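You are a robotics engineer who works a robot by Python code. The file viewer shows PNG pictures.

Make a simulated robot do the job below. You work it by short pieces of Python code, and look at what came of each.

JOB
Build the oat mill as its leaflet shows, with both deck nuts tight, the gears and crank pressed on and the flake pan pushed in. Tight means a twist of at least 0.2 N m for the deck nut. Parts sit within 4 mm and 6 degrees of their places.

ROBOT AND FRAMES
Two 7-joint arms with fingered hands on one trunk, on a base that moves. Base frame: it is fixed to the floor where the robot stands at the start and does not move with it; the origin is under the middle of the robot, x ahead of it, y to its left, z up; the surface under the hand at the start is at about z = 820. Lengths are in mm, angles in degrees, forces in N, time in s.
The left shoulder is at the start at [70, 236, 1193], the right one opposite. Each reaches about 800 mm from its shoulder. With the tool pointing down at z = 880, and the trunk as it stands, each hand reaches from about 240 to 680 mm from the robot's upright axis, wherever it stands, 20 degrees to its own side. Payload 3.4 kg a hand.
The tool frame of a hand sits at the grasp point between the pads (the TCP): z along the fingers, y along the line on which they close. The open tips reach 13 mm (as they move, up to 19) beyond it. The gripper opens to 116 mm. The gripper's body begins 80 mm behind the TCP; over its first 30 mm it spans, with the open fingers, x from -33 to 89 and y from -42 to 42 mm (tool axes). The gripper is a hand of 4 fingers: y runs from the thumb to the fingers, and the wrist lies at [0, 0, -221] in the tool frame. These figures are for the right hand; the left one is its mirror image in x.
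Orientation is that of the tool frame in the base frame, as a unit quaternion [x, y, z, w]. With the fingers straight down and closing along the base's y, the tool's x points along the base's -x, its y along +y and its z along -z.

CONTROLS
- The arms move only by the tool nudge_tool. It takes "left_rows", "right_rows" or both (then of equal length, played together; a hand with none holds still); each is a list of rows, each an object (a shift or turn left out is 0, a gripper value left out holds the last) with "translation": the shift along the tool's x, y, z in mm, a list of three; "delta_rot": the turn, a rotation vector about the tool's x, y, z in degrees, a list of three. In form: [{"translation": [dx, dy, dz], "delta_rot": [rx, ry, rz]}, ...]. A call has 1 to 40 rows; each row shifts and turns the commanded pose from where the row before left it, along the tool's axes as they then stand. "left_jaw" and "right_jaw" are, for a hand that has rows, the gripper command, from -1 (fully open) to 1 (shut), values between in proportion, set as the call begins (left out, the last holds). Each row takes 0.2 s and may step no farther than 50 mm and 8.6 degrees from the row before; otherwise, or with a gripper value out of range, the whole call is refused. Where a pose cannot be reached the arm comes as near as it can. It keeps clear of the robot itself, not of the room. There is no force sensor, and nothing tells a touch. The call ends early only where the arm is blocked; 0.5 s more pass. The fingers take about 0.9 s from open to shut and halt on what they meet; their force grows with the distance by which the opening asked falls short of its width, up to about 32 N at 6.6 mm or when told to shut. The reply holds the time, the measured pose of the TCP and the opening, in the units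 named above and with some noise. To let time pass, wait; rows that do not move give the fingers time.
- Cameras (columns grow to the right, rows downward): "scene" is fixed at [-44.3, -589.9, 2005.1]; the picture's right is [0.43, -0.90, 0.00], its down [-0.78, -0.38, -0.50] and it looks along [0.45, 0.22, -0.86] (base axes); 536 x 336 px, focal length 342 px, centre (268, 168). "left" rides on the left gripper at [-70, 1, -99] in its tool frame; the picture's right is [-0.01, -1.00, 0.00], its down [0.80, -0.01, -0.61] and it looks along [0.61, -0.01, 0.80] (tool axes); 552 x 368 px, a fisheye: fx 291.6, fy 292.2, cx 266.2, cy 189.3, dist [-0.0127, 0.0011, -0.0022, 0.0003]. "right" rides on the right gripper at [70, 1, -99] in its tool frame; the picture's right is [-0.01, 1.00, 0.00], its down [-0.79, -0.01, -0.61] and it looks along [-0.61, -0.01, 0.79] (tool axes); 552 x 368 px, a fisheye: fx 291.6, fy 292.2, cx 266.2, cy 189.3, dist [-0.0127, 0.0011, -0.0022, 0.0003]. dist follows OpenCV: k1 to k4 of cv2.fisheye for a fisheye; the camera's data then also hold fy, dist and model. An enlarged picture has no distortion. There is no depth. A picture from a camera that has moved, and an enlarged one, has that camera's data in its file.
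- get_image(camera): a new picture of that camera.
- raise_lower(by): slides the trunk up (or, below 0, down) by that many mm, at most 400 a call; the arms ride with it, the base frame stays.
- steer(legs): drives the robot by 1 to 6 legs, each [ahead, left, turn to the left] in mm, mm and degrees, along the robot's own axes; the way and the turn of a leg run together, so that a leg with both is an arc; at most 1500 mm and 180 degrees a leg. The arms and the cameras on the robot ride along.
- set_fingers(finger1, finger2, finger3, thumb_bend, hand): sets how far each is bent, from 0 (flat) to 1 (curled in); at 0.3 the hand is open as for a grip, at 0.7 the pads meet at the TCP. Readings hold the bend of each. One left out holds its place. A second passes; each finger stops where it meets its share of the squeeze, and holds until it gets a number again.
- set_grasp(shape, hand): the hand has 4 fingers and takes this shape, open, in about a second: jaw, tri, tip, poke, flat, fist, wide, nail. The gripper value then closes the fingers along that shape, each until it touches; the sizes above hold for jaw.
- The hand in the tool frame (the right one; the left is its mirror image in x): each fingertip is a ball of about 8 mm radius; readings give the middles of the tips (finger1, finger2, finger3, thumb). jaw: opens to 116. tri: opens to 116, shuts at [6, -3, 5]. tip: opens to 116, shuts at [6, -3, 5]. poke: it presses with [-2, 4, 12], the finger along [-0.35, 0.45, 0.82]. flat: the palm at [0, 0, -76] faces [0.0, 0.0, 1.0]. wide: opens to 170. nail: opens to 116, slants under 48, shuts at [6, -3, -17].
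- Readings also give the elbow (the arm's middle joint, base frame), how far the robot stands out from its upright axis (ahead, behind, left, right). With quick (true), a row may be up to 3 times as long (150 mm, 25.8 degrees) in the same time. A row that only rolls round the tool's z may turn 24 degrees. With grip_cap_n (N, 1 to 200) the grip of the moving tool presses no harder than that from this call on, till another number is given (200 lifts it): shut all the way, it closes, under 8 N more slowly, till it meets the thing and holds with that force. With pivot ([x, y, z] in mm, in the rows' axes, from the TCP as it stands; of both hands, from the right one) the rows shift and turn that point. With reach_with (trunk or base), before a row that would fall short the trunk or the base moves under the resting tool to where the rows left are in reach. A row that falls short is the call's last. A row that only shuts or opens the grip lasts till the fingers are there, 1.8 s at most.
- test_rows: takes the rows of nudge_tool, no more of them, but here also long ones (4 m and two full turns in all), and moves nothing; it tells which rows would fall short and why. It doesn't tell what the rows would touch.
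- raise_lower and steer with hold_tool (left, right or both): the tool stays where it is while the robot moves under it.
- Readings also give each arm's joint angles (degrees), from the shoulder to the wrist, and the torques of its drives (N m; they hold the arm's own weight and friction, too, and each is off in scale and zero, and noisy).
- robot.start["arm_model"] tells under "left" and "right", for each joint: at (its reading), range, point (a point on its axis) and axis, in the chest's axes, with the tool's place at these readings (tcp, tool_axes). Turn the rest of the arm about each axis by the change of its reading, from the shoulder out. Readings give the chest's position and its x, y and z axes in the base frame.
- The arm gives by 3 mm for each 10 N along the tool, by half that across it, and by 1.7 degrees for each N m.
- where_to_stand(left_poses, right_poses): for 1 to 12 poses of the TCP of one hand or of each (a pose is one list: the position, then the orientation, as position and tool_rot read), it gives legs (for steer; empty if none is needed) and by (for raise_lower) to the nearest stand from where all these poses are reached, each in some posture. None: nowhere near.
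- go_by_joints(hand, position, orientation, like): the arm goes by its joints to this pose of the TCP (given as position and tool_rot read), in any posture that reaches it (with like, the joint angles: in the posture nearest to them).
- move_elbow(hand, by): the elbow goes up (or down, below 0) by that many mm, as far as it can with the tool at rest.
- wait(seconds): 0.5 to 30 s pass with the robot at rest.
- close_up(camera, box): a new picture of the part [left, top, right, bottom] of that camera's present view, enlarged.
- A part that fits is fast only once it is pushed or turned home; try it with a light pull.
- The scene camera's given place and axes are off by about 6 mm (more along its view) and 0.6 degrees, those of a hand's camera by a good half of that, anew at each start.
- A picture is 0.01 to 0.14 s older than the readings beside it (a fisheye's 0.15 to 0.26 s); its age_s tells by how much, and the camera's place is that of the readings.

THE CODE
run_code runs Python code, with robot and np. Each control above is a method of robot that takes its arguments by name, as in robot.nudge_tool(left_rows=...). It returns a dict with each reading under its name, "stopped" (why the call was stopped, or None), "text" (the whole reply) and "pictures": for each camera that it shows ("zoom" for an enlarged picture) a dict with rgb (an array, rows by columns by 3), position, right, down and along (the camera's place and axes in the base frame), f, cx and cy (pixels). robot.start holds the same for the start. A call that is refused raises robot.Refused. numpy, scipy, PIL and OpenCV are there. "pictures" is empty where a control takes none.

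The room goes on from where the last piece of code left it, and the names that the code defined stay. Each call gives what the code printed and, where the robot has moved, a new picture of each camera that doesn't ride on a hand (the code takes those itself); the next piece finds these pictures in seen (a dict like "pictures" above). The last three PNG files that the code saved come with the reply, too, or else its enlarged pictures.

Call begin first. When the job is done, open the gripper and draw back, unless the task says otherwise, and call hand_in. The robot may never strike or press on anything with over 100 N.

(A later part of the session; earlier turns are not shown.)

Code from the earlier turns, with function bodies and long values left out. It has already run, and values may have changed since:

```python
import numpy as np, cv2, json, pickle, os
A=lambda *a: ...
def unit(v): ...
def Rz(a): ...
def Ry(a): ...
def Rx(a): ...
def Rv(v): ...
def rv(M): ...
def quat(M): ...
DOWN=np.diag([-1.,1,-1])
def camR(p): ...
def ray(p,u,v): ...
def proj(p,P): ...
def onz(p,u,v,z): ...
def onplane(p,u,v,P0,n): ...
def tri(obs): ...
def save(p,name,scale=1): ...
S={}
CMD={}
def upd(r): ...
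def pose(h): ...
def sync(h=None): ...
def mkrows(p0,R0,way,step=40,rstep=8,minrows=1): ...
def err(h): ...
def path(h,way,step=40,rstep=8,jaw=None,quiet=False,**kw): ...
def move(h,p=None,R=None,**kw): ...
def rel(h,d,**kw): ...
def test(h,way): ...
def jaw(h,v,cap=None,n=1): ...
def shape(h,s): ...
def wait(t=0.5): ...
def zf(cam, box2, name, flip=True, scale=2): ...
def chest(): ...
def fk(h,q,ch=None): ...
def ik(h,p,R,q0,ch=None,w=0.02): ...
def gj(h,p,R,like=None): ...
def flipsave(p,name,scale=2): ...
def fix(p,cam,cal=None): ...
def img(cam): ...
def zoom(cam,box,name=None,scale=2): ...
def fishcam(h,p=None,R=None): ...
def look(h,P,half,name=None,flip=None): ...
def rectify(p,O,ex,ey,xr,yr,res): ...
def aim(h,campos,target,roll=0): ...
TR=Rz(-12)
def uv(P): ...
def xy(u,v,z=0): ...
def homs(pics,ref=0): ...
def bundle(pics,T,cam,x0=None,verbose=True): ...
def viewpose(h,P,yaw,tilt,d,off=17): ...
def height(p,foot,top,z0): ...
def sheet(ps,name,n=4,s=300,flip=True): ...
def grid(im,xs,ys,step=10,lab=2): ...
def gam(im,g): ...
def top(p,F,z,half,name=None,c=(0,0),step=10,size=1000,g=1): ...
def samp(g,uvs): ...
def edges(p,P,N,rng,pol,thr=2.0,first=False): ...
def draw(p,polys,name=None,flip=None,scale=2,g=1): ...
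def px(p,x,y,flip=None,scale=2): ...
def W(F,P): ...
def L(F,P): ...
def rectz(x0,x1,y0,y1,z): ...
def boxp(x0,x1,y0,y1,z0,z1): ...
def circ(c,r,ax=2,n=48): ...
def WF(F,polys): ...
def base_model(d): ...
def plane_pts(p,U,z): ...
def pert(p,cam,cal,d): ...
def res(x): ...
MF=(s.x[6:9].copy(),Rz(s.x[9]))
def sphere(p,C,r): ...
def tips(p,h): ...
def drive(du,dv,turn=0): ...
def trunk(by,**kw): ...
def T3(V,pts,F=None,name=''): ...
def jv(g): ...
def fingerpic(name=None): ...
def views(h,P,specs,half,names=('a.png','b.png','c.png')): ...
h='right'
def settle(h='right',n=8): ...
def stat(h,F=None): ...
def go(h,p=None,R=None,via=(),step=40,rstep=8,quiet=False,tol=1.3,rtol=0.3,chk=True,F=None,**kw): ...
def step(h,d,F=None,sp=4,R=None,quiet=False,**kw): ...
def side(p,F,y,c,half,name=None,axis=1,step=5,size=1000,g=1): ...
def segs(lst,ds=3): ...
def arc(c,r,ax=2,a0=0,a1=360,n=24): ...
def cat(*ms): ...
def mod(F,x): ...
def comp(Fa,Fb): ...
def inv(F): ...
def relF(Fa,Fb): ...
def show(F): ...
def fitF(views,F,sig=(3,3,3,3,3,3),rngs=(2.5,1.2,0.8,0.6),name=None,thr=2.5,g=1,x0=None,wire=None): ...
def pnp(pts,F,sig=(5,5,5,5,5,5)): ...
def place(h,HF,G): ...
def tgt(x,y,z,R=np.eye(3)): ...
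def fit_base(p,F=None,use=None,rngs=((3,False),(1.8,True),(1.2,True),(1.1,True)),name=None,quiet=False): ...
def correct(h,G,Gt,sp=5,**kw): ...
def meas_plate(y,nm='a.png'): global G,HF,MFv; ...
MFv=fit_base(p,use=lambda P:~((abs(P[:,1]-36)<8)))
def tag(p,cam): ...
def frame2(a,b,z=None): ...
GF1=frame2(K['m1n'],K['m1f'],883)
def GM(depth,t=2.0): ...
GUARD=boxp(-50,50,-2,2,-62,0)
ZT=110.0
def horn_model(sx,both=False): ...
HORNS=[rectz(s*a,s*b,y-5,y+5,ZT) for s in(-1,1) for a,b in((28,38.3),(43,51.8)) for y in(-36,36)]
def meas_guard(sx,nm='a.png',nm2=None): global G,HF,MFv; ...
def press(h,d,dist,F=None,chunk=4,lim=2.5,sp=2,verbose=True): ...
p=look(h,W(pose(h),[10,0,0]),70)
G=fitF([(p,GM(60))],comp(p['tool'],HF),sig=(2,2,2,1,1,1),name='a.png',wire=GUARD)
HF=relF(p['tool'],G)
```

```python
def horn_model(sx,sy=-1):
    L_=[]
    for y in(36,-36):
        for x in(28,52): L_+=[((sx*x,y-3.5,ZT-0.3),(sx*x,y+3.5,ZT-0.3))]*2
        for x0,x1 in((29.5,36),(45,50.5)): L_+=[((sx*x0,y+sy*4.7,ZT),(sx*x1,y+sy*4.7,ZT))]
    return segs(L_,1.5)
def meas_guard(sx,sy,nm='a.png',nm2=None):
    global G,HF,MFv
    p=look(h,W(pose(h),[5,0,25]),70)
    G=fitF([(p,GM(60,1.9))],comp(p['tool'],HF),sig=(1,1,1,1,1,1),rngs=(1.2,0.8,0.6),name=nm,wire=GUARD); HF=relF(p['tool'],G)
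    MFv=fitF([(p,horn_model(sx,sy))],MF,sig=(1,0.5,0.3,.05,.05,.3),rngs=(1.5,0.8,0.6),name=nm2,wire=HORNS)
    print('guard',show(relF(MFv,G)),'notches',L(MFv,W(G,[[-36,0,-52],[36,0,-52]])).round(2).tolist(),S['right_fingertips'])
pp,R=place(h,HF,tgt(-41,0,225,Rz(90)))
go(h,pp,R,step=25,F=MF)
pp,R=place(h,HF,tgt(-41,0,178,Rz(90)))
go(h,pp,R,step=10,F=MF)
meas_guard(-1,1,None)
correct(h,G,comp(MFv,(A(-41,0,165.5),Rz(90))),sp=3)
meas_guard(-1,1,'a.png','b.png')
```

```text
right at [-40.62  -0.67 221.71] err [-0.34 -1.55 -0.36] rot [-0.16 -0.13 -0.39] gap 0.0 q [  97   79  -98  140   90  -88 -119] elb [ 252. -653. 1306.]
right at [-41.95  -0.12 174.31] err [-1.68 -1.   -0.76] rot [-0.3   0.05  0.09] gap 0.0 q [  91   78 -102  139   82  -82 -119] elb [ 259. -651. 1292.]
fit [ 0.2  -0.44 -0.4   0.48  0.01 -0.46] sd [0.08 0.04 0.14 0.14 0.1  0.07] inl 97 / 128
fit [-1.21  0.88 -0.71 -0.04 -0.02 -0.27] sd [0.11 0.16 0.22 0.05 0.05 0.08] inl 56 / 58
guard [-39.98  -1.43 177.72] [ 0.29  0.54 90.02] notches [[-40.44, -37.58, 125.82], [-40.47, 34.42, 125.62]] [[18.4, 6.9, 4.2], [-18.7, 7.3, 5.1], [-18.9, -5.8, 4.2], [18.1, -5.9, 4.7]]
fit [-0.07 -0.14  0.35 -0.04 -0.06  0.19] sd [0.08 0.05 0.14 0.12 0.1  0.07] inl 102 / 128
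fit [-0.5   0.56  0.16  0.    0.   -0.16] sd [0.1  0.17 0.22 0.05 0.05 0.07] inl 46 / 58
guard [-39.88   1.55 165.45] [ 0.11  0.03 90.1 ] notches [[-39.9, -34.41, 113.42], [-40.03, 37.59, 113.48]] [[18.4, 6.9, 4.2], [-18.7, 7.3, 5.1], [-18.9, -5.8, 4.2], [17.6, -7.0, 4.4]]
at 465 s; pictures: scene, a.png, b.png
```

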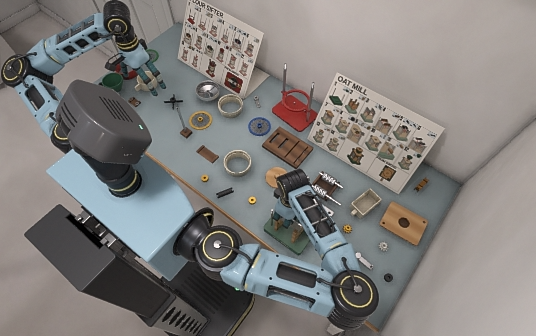

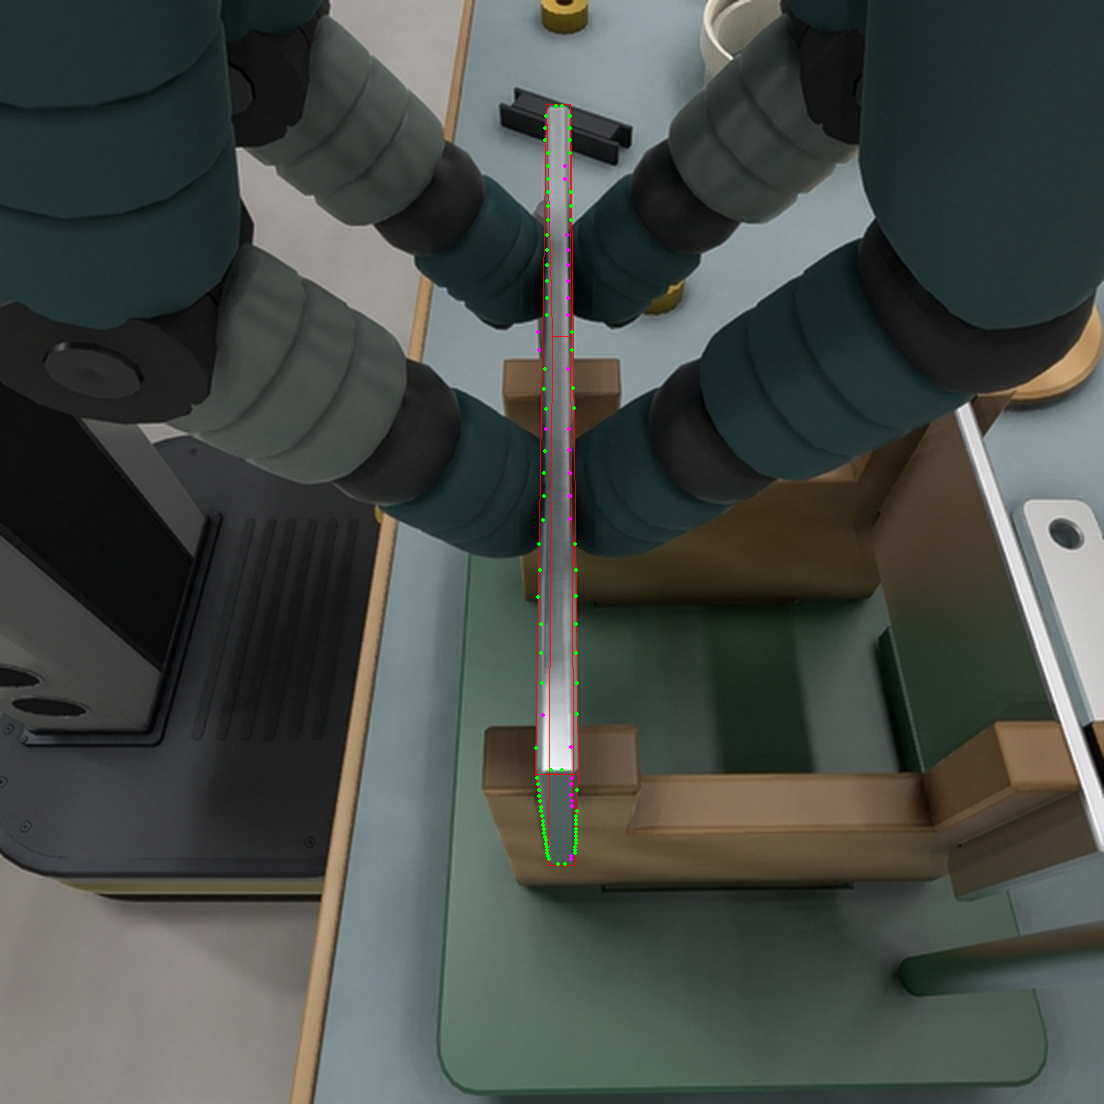

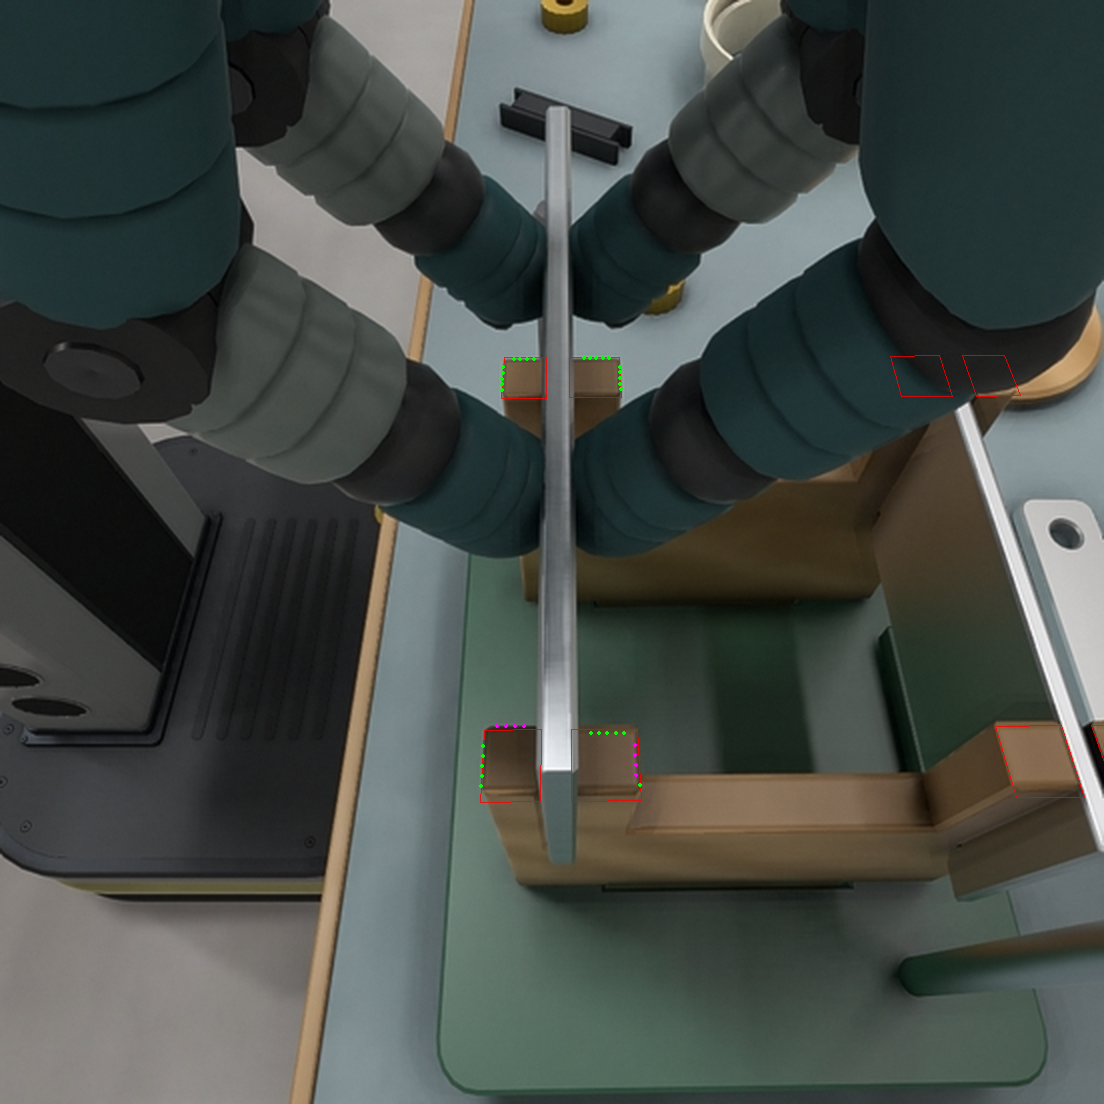

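```python
for i in range(5):
    n=L(MFv,W(G,[0,0,-52])); d=A(-41-n[0],0.3-n[1],0)
    if abs(d[0])<0.25 and abs(d[1])<0.9: break
    d[1]*=0.7; step(h,d,MF,sp=2,quiet=True); meas_guard(-1,1,None)
done,lag=press(h,[0,0,-1],9,chunk=3,sp=1,lim=2)
meas_guard(-1,1,'a.png')
```

```text
fit [ 0.   -0.04 -0.01  0.26 -0.02  0.11] sd [0.08 0.05 0.16 0.14 0.11 0.07] inl 105 / 128
fit [-0.5   1.15 -0.36 -0.03 -0.01 -0.37] sd [0.11 0.16 0.2  0.05 0.05 0.08] inl 58 / 58
guard [-41.07  -0.86 166.62] [ 0.39  0.09 90.36] notches [[-41.12, -36.68, 114.49], [-41.57, 35.31, 114.74]] [[18.4, 6.9, 4.2], [-18.7, 7.3, 5.1], [-18.9, -5.8, 4.2], [17.6, -7.0, 4.4]]
fit [ 0.05 -0.01 -0.18  0.09 -0.16 -0.07] sd [0.08 0.05 0.14 0.13 0.1  0.07] inl 105 / 128
fit [-0.13  0.85 -0.35 -0.02 -0.01 -0.39] sd [0.11 0.15 0.2  0.05 0.05 0.08] inl 58 / 58
guard [-40.56   0.07 166.01] [ 0.62  0.11 90.26] notches [[-40.82, -35.63, 113.81], [-41.14, 36.37, 114.22]] [[18.4, 6.9, 4.2], [-18.7, 7.3, 5.1], [-18.9, -5.8, 4.2], [17.6, -7.0, 4.4]]
pressed 6 lags [0.1, 2.1]
right at [-42.69   2.48 158.51] err [-0.74  0.37  1.67] rot [-0.19  0.13  0.2 ] gap 0.0
fit [-0.02 -0.13  0.4   1.    0.26  0.24] sd [0.08 0.05 0.14 0.13 0.1  0.08] inl 99 / 128
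fit [-1.34  1.25 -0.36 -0.04 -0.01 -0.08] sd [0.1  0.2  0.22 0.05 0.05 0.06] inl 47 / 58
guard [-40.73   0.43 161.9 ] [ 1.17  1.1  90.26] notches [[-41.88, -35.53, 109.89], [-42.21, 36.47, 109.95]] [[19.2, 6.9, 3.2], [-18.7, 7.3, 5.1], [-18.9, -5.8, 4.2], [17.6, -7.0, 4.4]]
at 470 s; pictures: scene, a.png
```

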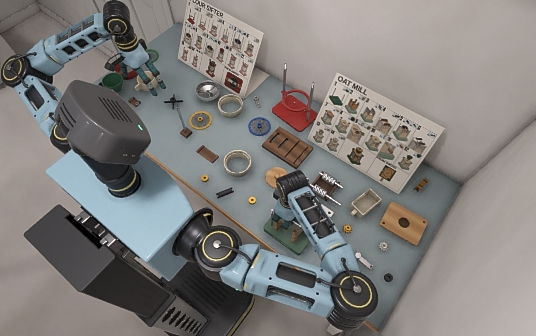

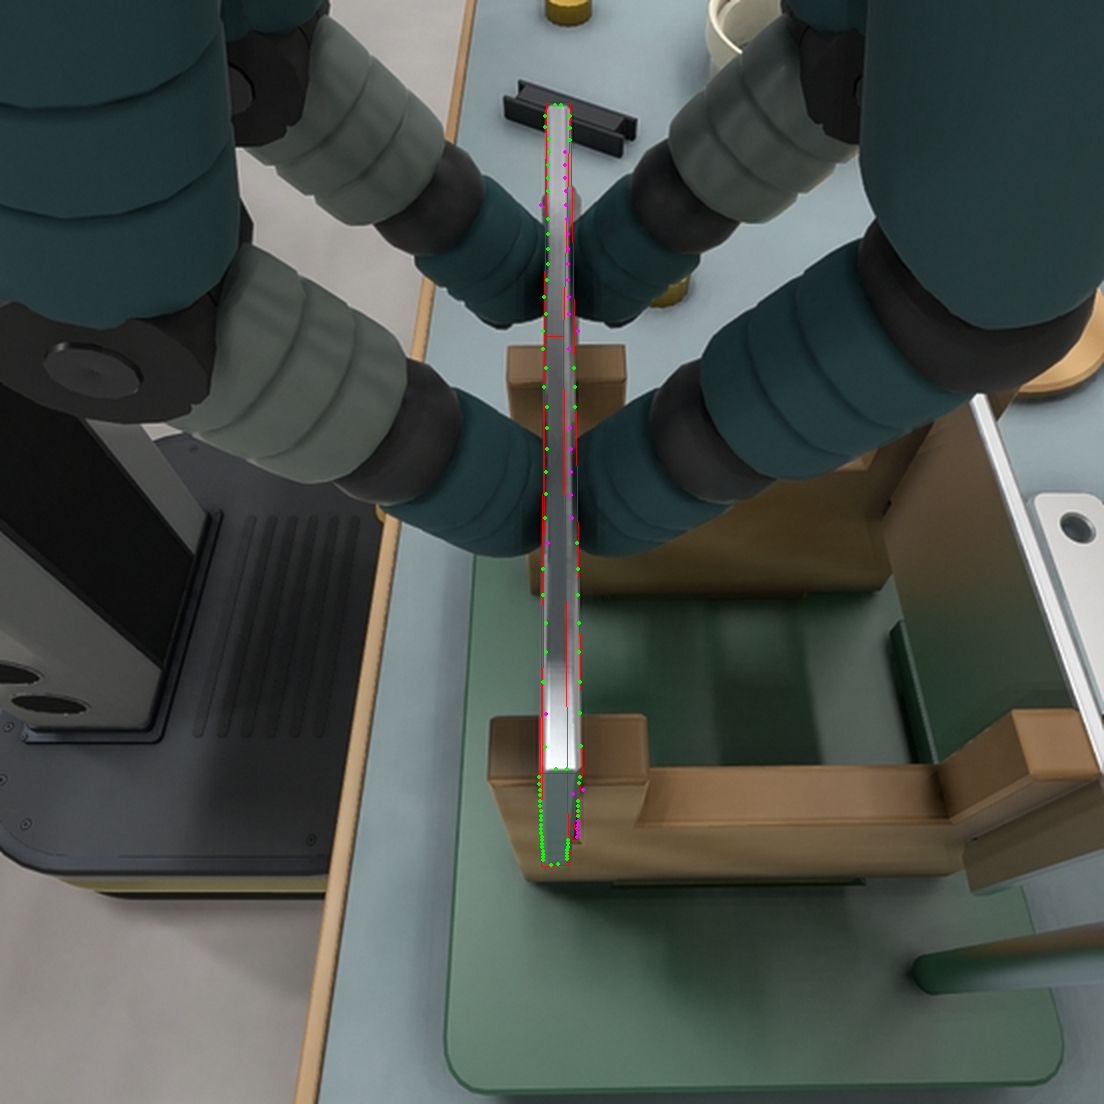

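```python
for i in range(6):
    n=L(MFv,W(G,[0,0,-52]))
    if n[2]<108.3: break
    lag=-err(h)[0]@A(0,0,-1)
    if n[2]<110.6: step(h,[0,0,max(lag,0)+1.5],MF,sp=2,quiet=True); meas_guard(-1,1,None); n=L(MFv,W(G,[0,0,-52]))
    step(h,[-41-n[0],0.5*(0.3-n[1]),0],MF,sp=2,quiet=True)
    step(h,[0,0,-(n[2]-110)-3],MF,sp=1.5); meas_guard(-1,1,'a.png')
```

```text
fit [-0.04  0.09 -0.1  -0.86 -0.03  0.01] sd [0.08 0.04 0.14 0.12 0.1  0.07] inl 107 / 128
fit [-0.8   0.85 -0.6  -0.03 -0.01 -0.34] sd [0.11 0.17 0.21 0.05 0.05 0.08] inl 58 / 58
guard [-41.02   1.01 163.35] [ 0.45  0.06 90.49] notches [[-41.0, -34.77, 111.19], [-41.63, 37.23, 111.51]] [[19.2, 6.9, 3.2], [-18.7, 7.3, 5.1], [-18.9, -5.8, 4.2], [17.6, -7.0, 4.4]]
right at [-41.26   1.45 158.01] err [ 0.38 -0.19  2.35] rot [ 0.02 -0.34  0.19] gap 0.0
fit [ 0.05  0.05  0.27 -0.45  0.32 -0.14] sd [0.08 0.05 0.14 0.12 0.1  0.07] inl 101 / 128
fit [-0.26 -0.58 -0.84 -0.01 -0.02 -0.36] sd [0.11 0.15 0.21 0.05 0.05 0.07] inl 54 / 58
guard [-40.23   0.99 162.51] [-0.34 -0.03 90.37] notches [[-39.78, -35.18, 110.63], [-40.24, 36.81, 110.38]] [[19.2, 6.9, 3.2], [-18.7, 7.3, 5.1], [-18.9, -5.8, 4.2], [17.6, -7.0, 4.4]]
fit [-0.01 -0.01 -0.39  0.46 -0.4   0.04] sd [0.08 0.04 0.14 0.12 0.1  0.07] inl 105 / 128
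fit [-0.21  0.01 -0.11  0.01 -0.01 -0.31] sd [0.11 0.15 0.19 0.05 0.05 0.08] inl 48 / 58
guard [-41.28  -0.1  162.49] [ 0.42 -0.06 90.32] notches [[-41.28, -35.82, 110.3], [-41.68, 36.17, 110.68]] [[19.2, 6.9, 3.2], [-18.7, 7.3, 5.1], [-18.9, -5.8, 4.2], [17.6, -7.0, 4.4]]
right at [-41.41   1.21 158.71] err [-0.26 -0.49  2.69] rot [-0.15 -0.19  0.11] gap 0.0
fit [-0.27  0.08  1.24 -0.46  1.74  0.01] sd [0.07 0.05 0.14 0.13 0.1  0.08] inl 84 / 128
fit [-0.12 -1.11  0.23  0.05  0.   -0.44] sd [0.11 0.16 0.21 0.05 0.05 0.08] inl 48 / 58
guard [-40.86   1.13 162.72] [-1.59  1.15 90.55] notches [[-40.26, -36.43, 111.84], [-40.95, 35.53, 109.66]] [[19.2, 6.9, 3.2], [-18.7, 7.3, 5.1], [-18.9, -5.8, 4.2], [17.6, -7.0, 4.4]]
right at [-40.46   2.02 156.41] err [ 1.09 -0.06  4.14] rot [-0.8  -0.25  0.19] gap 0.2
fit [ 0.57 -0.04 -0.53  0.62  0.89 -0.27] sd [0.08 0.05 0.14 0.13 0.1  0.08] inl 102 / 128
fit [-0.07 -1.7   0.1   0.05  0.   -0.43] sd [0.11 0.17 0.22 0.05 0.05 0.08] inl 44 / 58
guard [-40.16   3.33 160.19] [-2.21  2.73 90.15] notches [[-40.34, -35.47, 110.24], [-40.57, 36.42, 106.29]] [[19.2, 6.9, 3.2], [-18.7, 7.3, 5.1], [-18.9, -5.8, 4.2], [17.8, -6.1, 3.5]]
at 480 s; pictures: scene, a.png
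```

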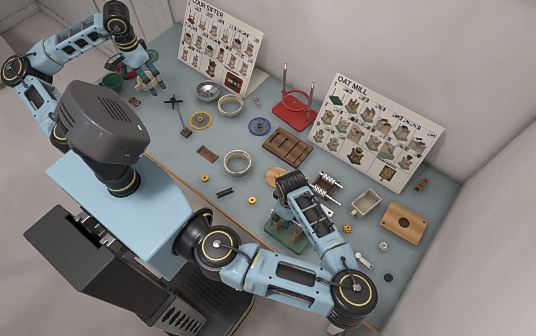

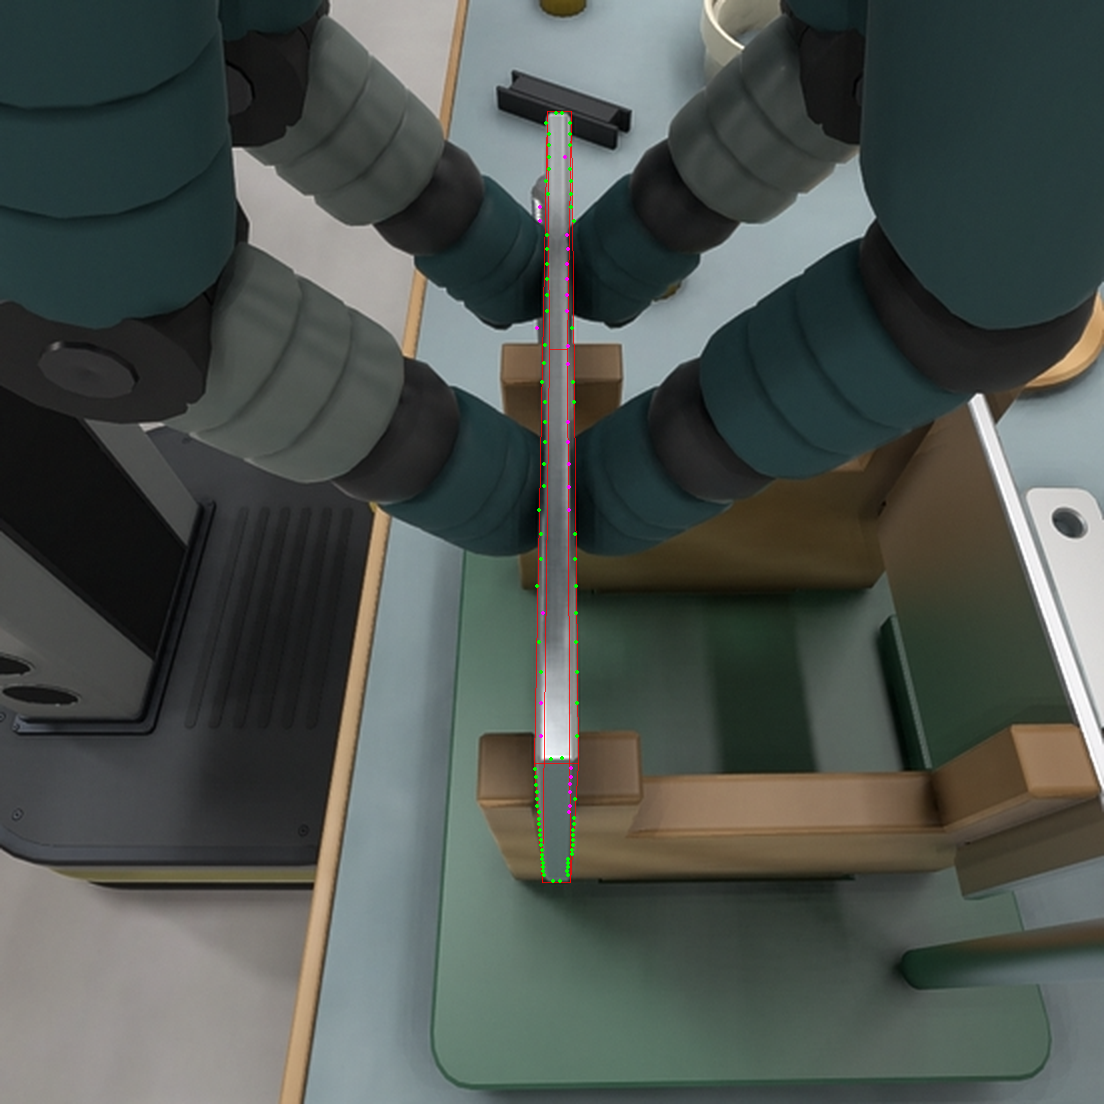

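```python
step(h,[0,0,4.6],MF,sp=1.5); meas_guard(-1,1,None)
step(h,[-0.8,-0.8,0],MF,sp=1,R=Rz(-0.4)@CMD[h][1]); meas_guard(-1,1,'a.png')
```

```text
right at [-42.47   1.4  158.11] err [-0.92 -0.67  1.24] rot [-0.24 -0.12  0.11] gap 0.1
fit [-0.62  0.13  0.86 -0.48 -0.31  0.19] sd [0.08 0.05 0.14 0.14 0.1  0.08] inl 79 / 128
fit [-1.42 -1.18  0.09  0.04 -0.01 -0.58] sd [0.11 0.2  0.24 0.05 0.05 0.08] inl 39 / 58
guard [-40.76   0.79 162.61] [-1.84  1.65 90.54] notches [[-40.29, -37.19, 112.04], [-40.99, 34.75, 109.26]] [[19.2, 6.9, 3.2], [-18.7, 7.3, 5.1], [-18.9, -5.8, 4.2], [17.8, -6.1, 3.5]]
right at [-40.59   2.2  158.31] err [1.76 0.92 1.44] rot [-0.55 -0.31  0.02] gap 0.1
fit [ 0.13  0.09 -0.46 -0.32 -0.63 -0.12] sd [0.08 0.04 0.14 0.13 0.1  0.07] inl 92 / 128
fit [-0.18 -1.1   0.18  0.04  0.   -1.11] sd [0.1  0.16 0.2  0.05 0.05 0.07] inl 52 / 58
guard [-41.26   1.51 161.87] [-1.98  1.11 90.53] notches [[-40.42, -36.25, 111.14], [-41.09, 35.7, 108.66]] [[19.2, 6.9, 3.2], [-18.7, 7.3, 5.1], [-18.9, -5.8, 4.2], [17.8, -6.1, 3.5]]
at 483 s; pictures: scene, a.png
```

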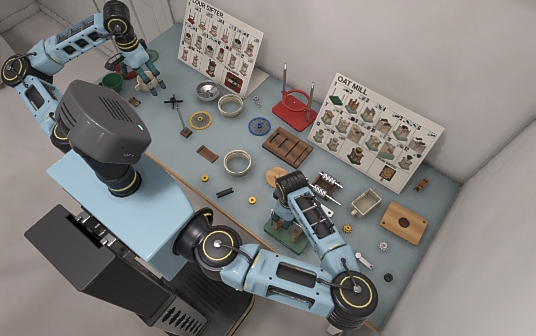

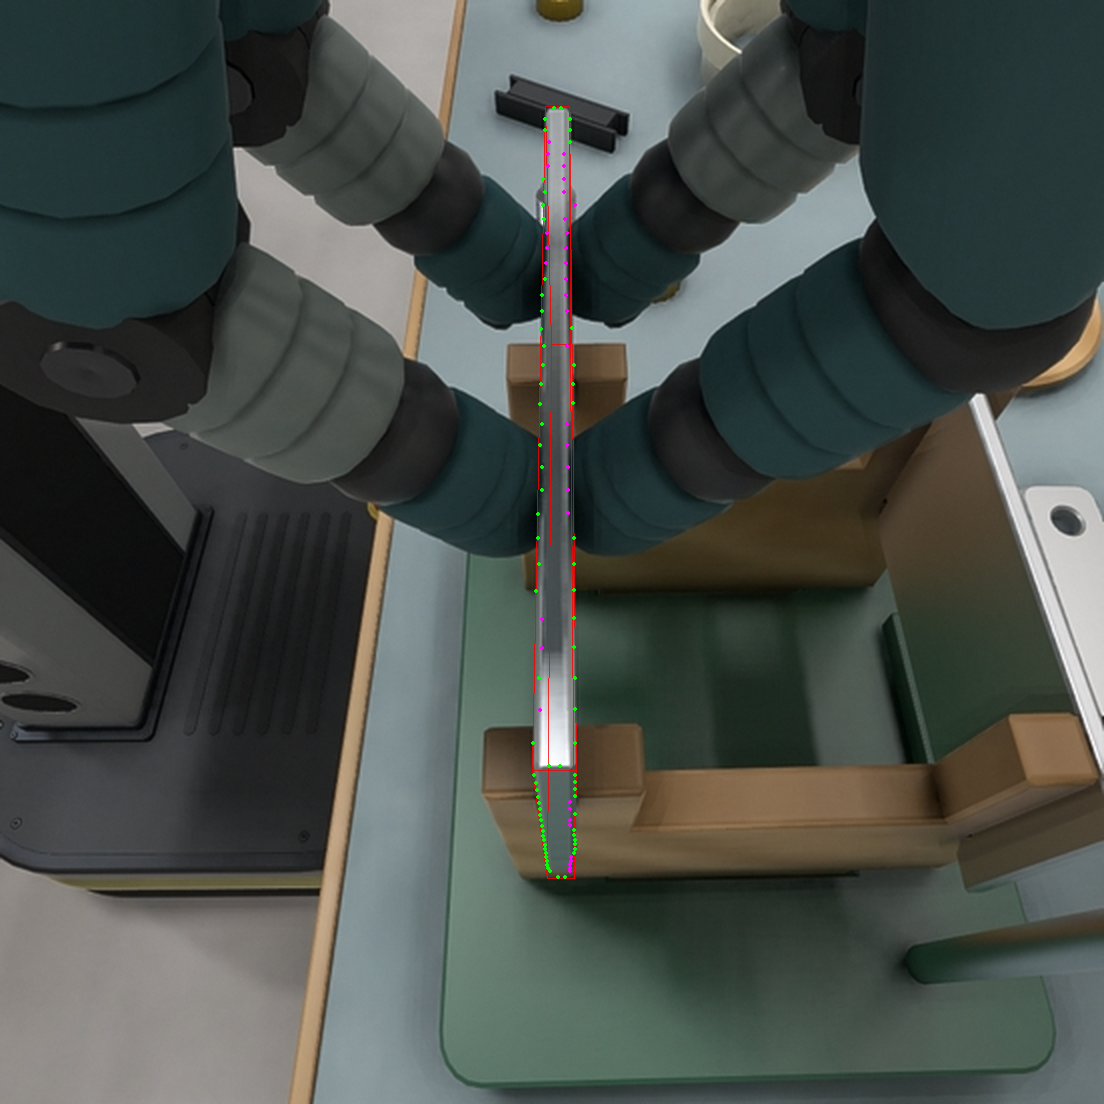

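```python
step(h,[0,0,1.4],MF,sp=1.5,R=Rz(-0.3)@CMD[h][1]); meas_guard(-1,1,None,'b.png')
p=look(h,W(MF,[-41,-36,110]),28,'a.png')
```

```text
right at [-42.48   2.42 159.21] err [-0.13  1.15  0.94] rot [-0.31 -0.2   0.32] gap 0.1
fit [-0.08  0.06 -0.06 -0.25 -0.34  0.06] sd [0.08 0.05 0.14 0.14 0.1  0.07] inl 86 / 128
fit [-1.48 -0.57  0.31  0.03 -0.   -1.26] sd [0.11 0.21 0.24 0.05 0.05 0.08] inl 39 / 58
guard [-41.58   0.43 162.76] [-1.64  0.58 90.77] notches [[-40.48, -36.84, 111.67], [-41.45, 35.14, 109.89]] [[19.2, 6.9, 3.2], [-18.7, 7.3, 5.1], [-18.9, -5.8, 4.2], [17.8, -6.1, 3.5]]
at 484 s; pictures: scene, b.png, a.png
```

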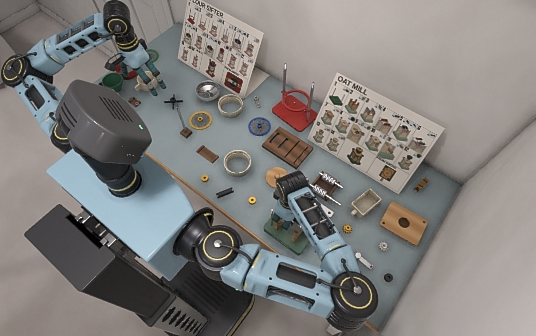

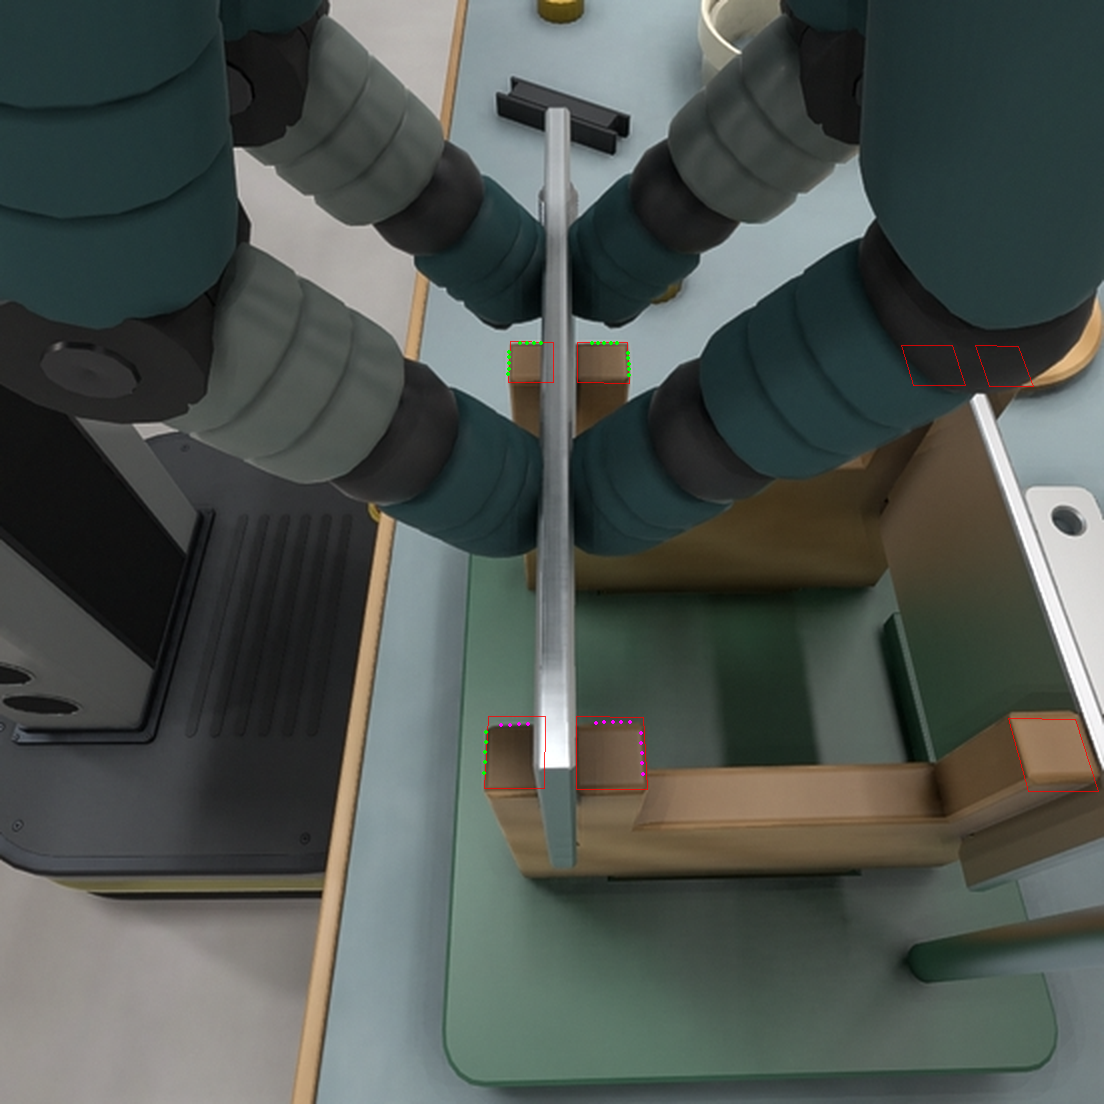

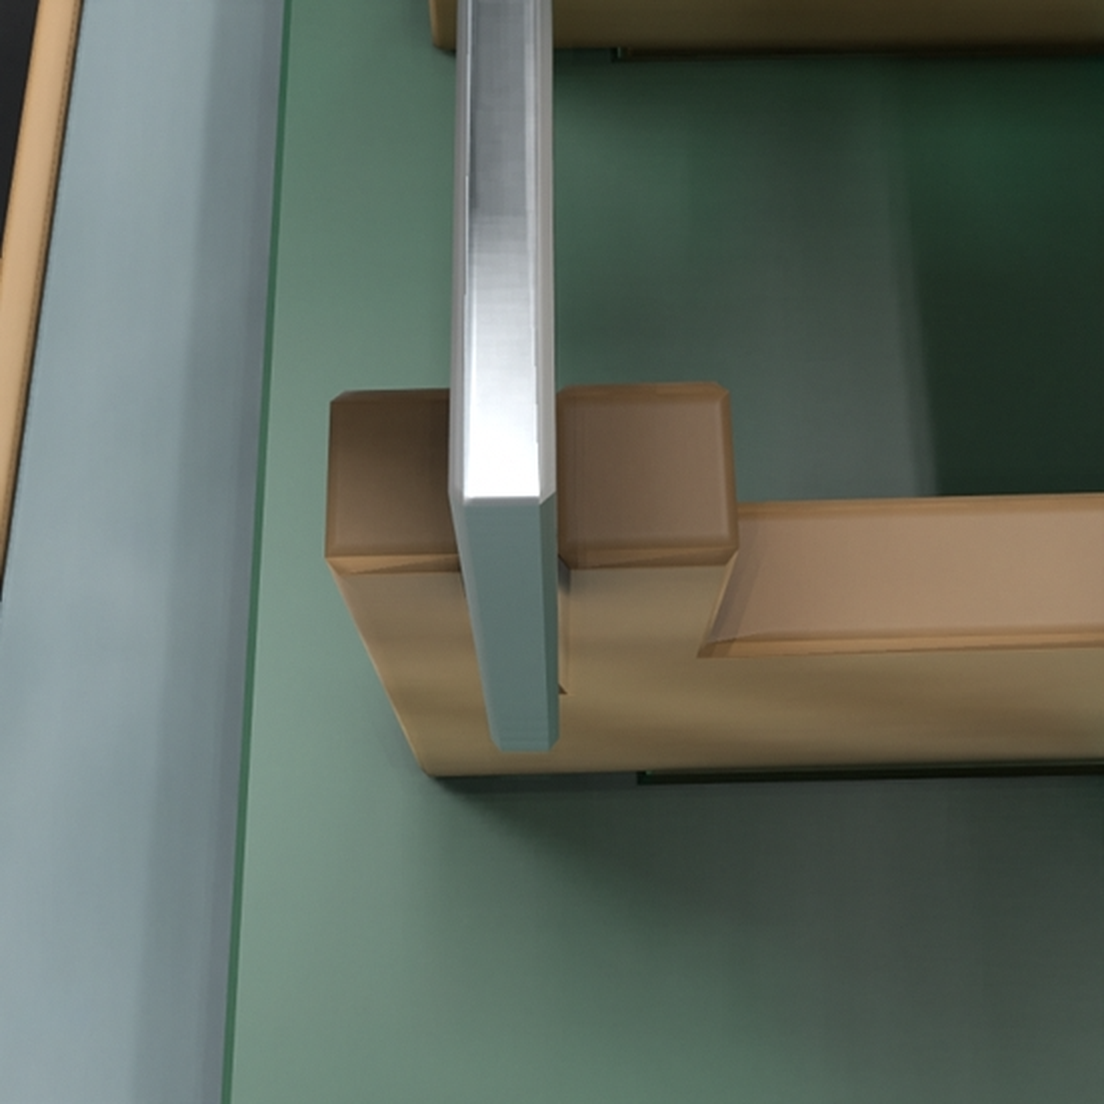

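```python
step(h,[0.1,0,0],MF,sp=1.5,R=Rz(-0.9)@CMD[h][1]); meas_guard(-1,1,None)
step(h,[0,0,-3.5],MF,sp=1); meas_guard(-1,1,None)
p=look(h,W(MF,[-41,-36,110]),28,'a.png')
```

```text
right at [-42.2    2.07 158.71] err [0.05 0.79 0.44] rot [0.23 0.1  0.24] gap 0.1
fit [-0.32 -0.11  0.58 -0.02  0.23 -0.03] sd [0.08 0.04 0.14 0.16 0.1  0.07] inl 88 / 128
fit [-0.98 -0.06  0.39  0.02  0.   -1.23] sd [0.11 0.17 0.25 0.05 0.05 0.08] inl 37 / 58
guard [-41.21  -0.79 163.18] [-1.24  0.64 89.73] notches [[-41.03, -37.87, 111.95], [-40.7, 34.12, 110.44]] [[19.2, 6.9, 3.2], [-18.7, 7.3, 5.1], [-18.9, -5.8, 4.2], [17.8, -6.1, 3.5]]
right at [-42.12   1.17 155.11] err [ 0.13 -0.11  0.34] rot [0.23 0.1  0.24] gap 0.1
fit [-0.09  0.02  0.21  0.13  0.17  0.03] sd [0.08 0.04 0.14 0.16 0.1  0.07] inl 88 / 128
fit [-0.79 -0.72  0.2   0.03 -0.   -1.13] sd [0.1  0.16 0.2  0.05 0.05 0.07] inl 47 / 58
guard [-40.96  -0.65 160.17] [-1.33  0.98 89.63] notches [[-40.99, -37.98, 109.12], [-40.53, 34.0, 107.27]] [[19.2, 6.9, 3.2], [-18.7, 7.3, 5.1], [-18.9, -5.8, 4.2], [17.8, -6.1, 3.5]]
at 486 s; pictures: scene, a.png
```

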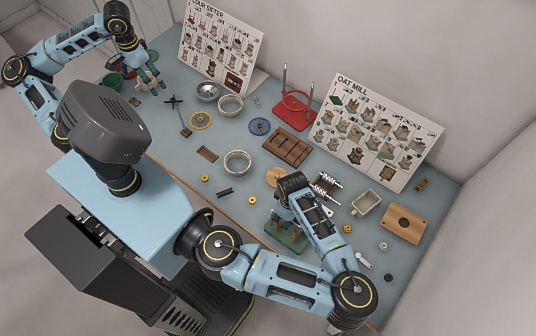

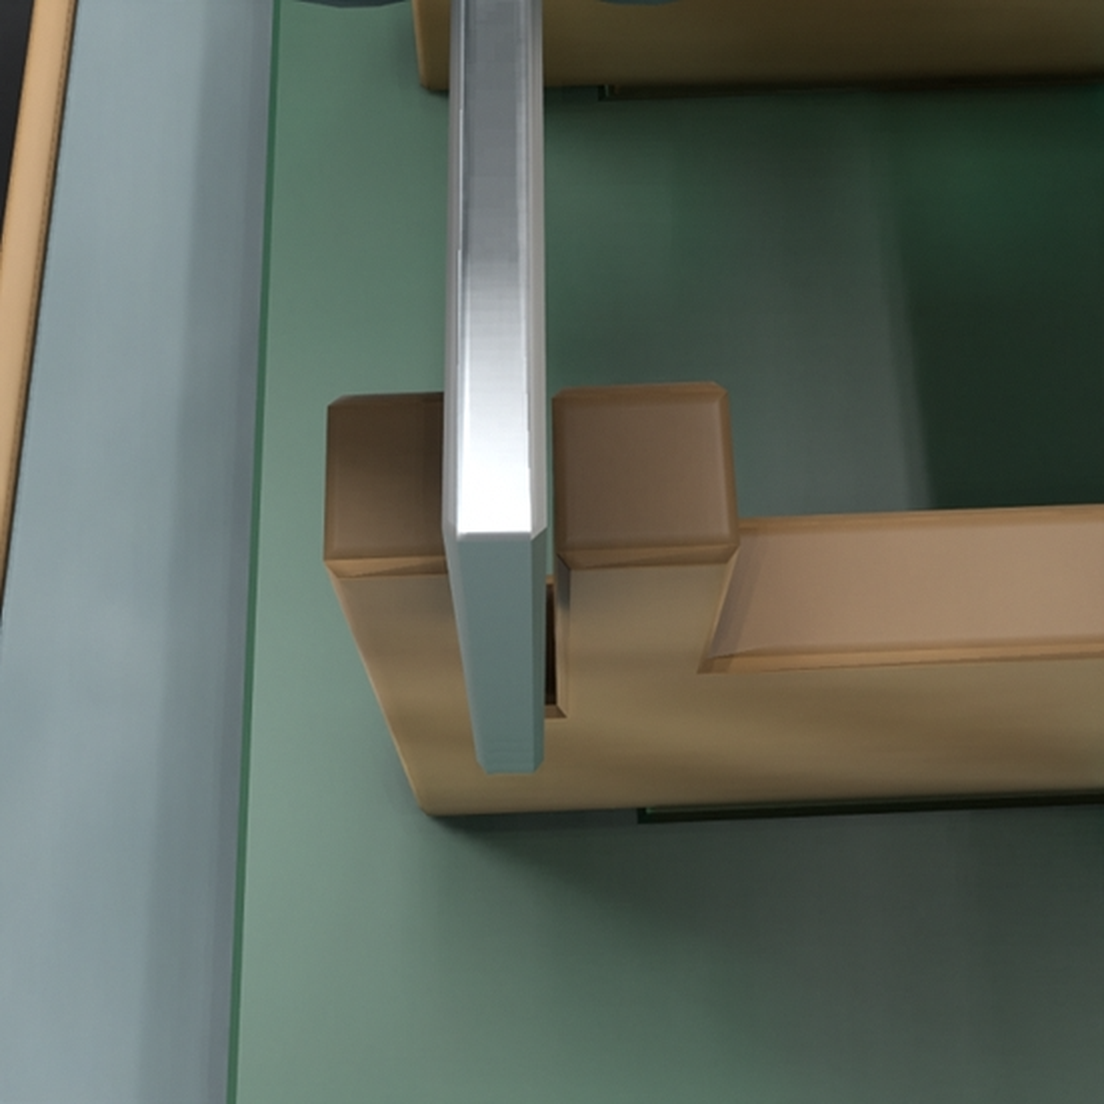

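```python
press(h,[0,0,-1],6,chunk=3,sp=1,lim=2)
step(h,[0.3,0,-5],MF,sp=1,R=Rv(MF[1]@A(1.4,0,0.8))@CMD[h][1])
press(h,[0,0,-1],24,chunk=4,lim=2.5)
meas_guard(-1,1,'a.png')
```

```text
pressed 6 lags [-1.3, 0.0]
right at [-41.84   0.31 149.51] err [ 0.41 -0.97  0.74] rot [0.07 0.09 0.17] gap 0.1
right at [-41.06   2.   144.71] err [0.89 0.72 0.94] rot [ 0.31 -0.11  0.26] gap 0.1
pressed 24 lags [-0.8, -1.9, -2.0, -0.8, 0.4, -0.3]
right at [-42.45   1.81 120.31] err [-0.5   0.54  0.54] rot [ 0.22 -0.04  0.27] gap 0.1
fit [ 0.32 -0.37 -0.89  0.14 -0.56 -0.2 ] sd [0.08 0.04 0.14 0.14 0.1  0.07] inl 105 / 128
fit [-0.62  0.53  0.06  0.   -0.   -1.13] sd [0.12 0.17 0.22 0.05 0.05 0.12] inl 29 / 58
guard [-41.39  -0.57 124.72] [ 0.28 -0.77 90.16] notches [[-41.0, -35.96, 72.31], [-41.21, 36.03, 73.15]] [[19.2, 6.9, 3.2], [-18.7, 7.3, 5.1], [-18.9, -5.8, 4.2], [18.1, -7.9, 4.5]]
at 496 s; pictures: scene, a.png
```

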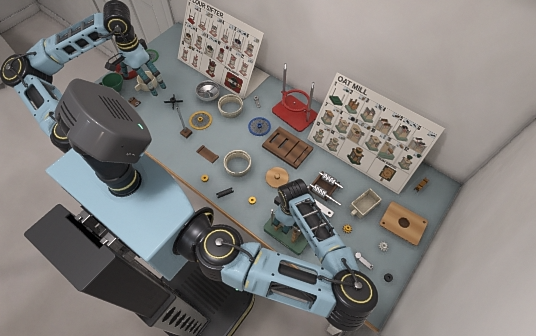

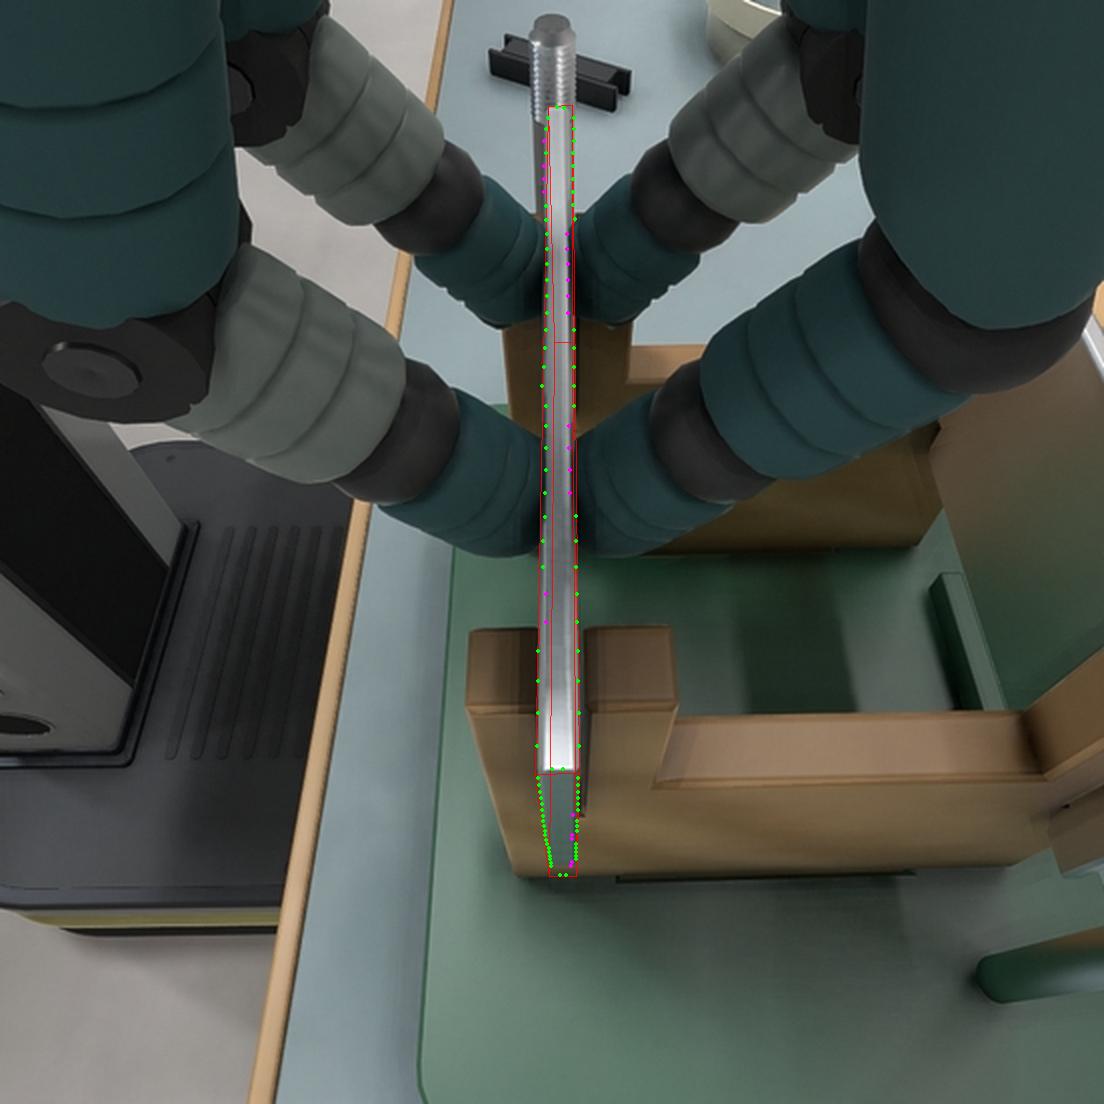

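```python
press(h,[0,0,-1],19,chunk=2.5,lim=2.5,sp=1.5)
meas_guard(-1,1,None)
step(h,[0,0,max(0,err(h)[0][2]-0.5)],MF,sp=2)
jaw(h,jv(18))
step(h,[0,0,30],MF,sp=5); step(h,[0,0,90],MF,sp=25,quiet=True)
jaw(h,-1)
mV=views(h,W(MF,[0,0,80]),[(80,5,290),(0,-12,280)],85,names=('a.png','b.png'))
top(mV[1],MF,110,65,'c.png',step=5)
```

```text
pressed 17.5 lags [0.0, -0.2, 0.8, 0.9, -0.6, 1.9, 3.1]
right at [-41.28   2.57 105.91] err [0.67 1.29 3.64] rot [-0.26 -0.08  0.26] gap 0.1
fit [ 0.48  0.28 -0.58  0.54  0.15 -0.07] sd [0.08 0.04 0.14 0.14 0.1  0.08] inl 105 / 128
fit [-0.71  1.97  0.11 -0.06 -0.   -0.9 ] sd [0.11 0.21 0.17 0.05 0.05 0.08] inl 39 / 58
guard [-40.75  -0.4  109.14] [ 0.29  0.12 89.82] notches [[-41.1, -36.3, 57.08], [-40.87, 35.7, 57.21]] [[19.2, 6.9, 3.2], [-18.7, 7.3, 5.1], [-18.9, -5.8, 4.2], [18.4, -6.8, 3.8]]
right at [-41.95   2.84 108.21] err [0.   1.56 2.8 ] rot [ 0.06 -0.05  0.27] gap 0.1
right gap 19.7 tips [[18.9, 17.0, 4.3], [-19.4, 17.0, 5.5], [-19.5, -17.2, 3.9], [18.8, -16.5, 4.3]]
right at [-42.12   1.68 134.61] err [-0.17  0.4  -0.8 ] rot [ 0.24 -0.2   0.17] gap 18.8
right gap 115.1 tips [[18.9, 65.0, 4.9], [-19.8, 65.2, 5.0], [-19.2, -65.6, 4.6], [18.4, -65.7, 4.2]]
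right at [ 459.57 -447.43 1098.2 ] err [-0.14 -1.04 -0.83] rot [-0.01  0.16 -0.2 ] gap 115.2 q [  97   86  -91  131   97  -90 -125] elb [ 221. -658. 1298.]
right at [ 473.97 -400.71 1096.  ] err [-0.52 -1.58  0.41] rot [-0.34  0.04 -0.08] gap 115.2 q [ 96  65 -94 119 103 -97 -36] elb [ 311. -626. 1309.]
at 515 s; pictures: scene, a.png, b.png, c.png
```

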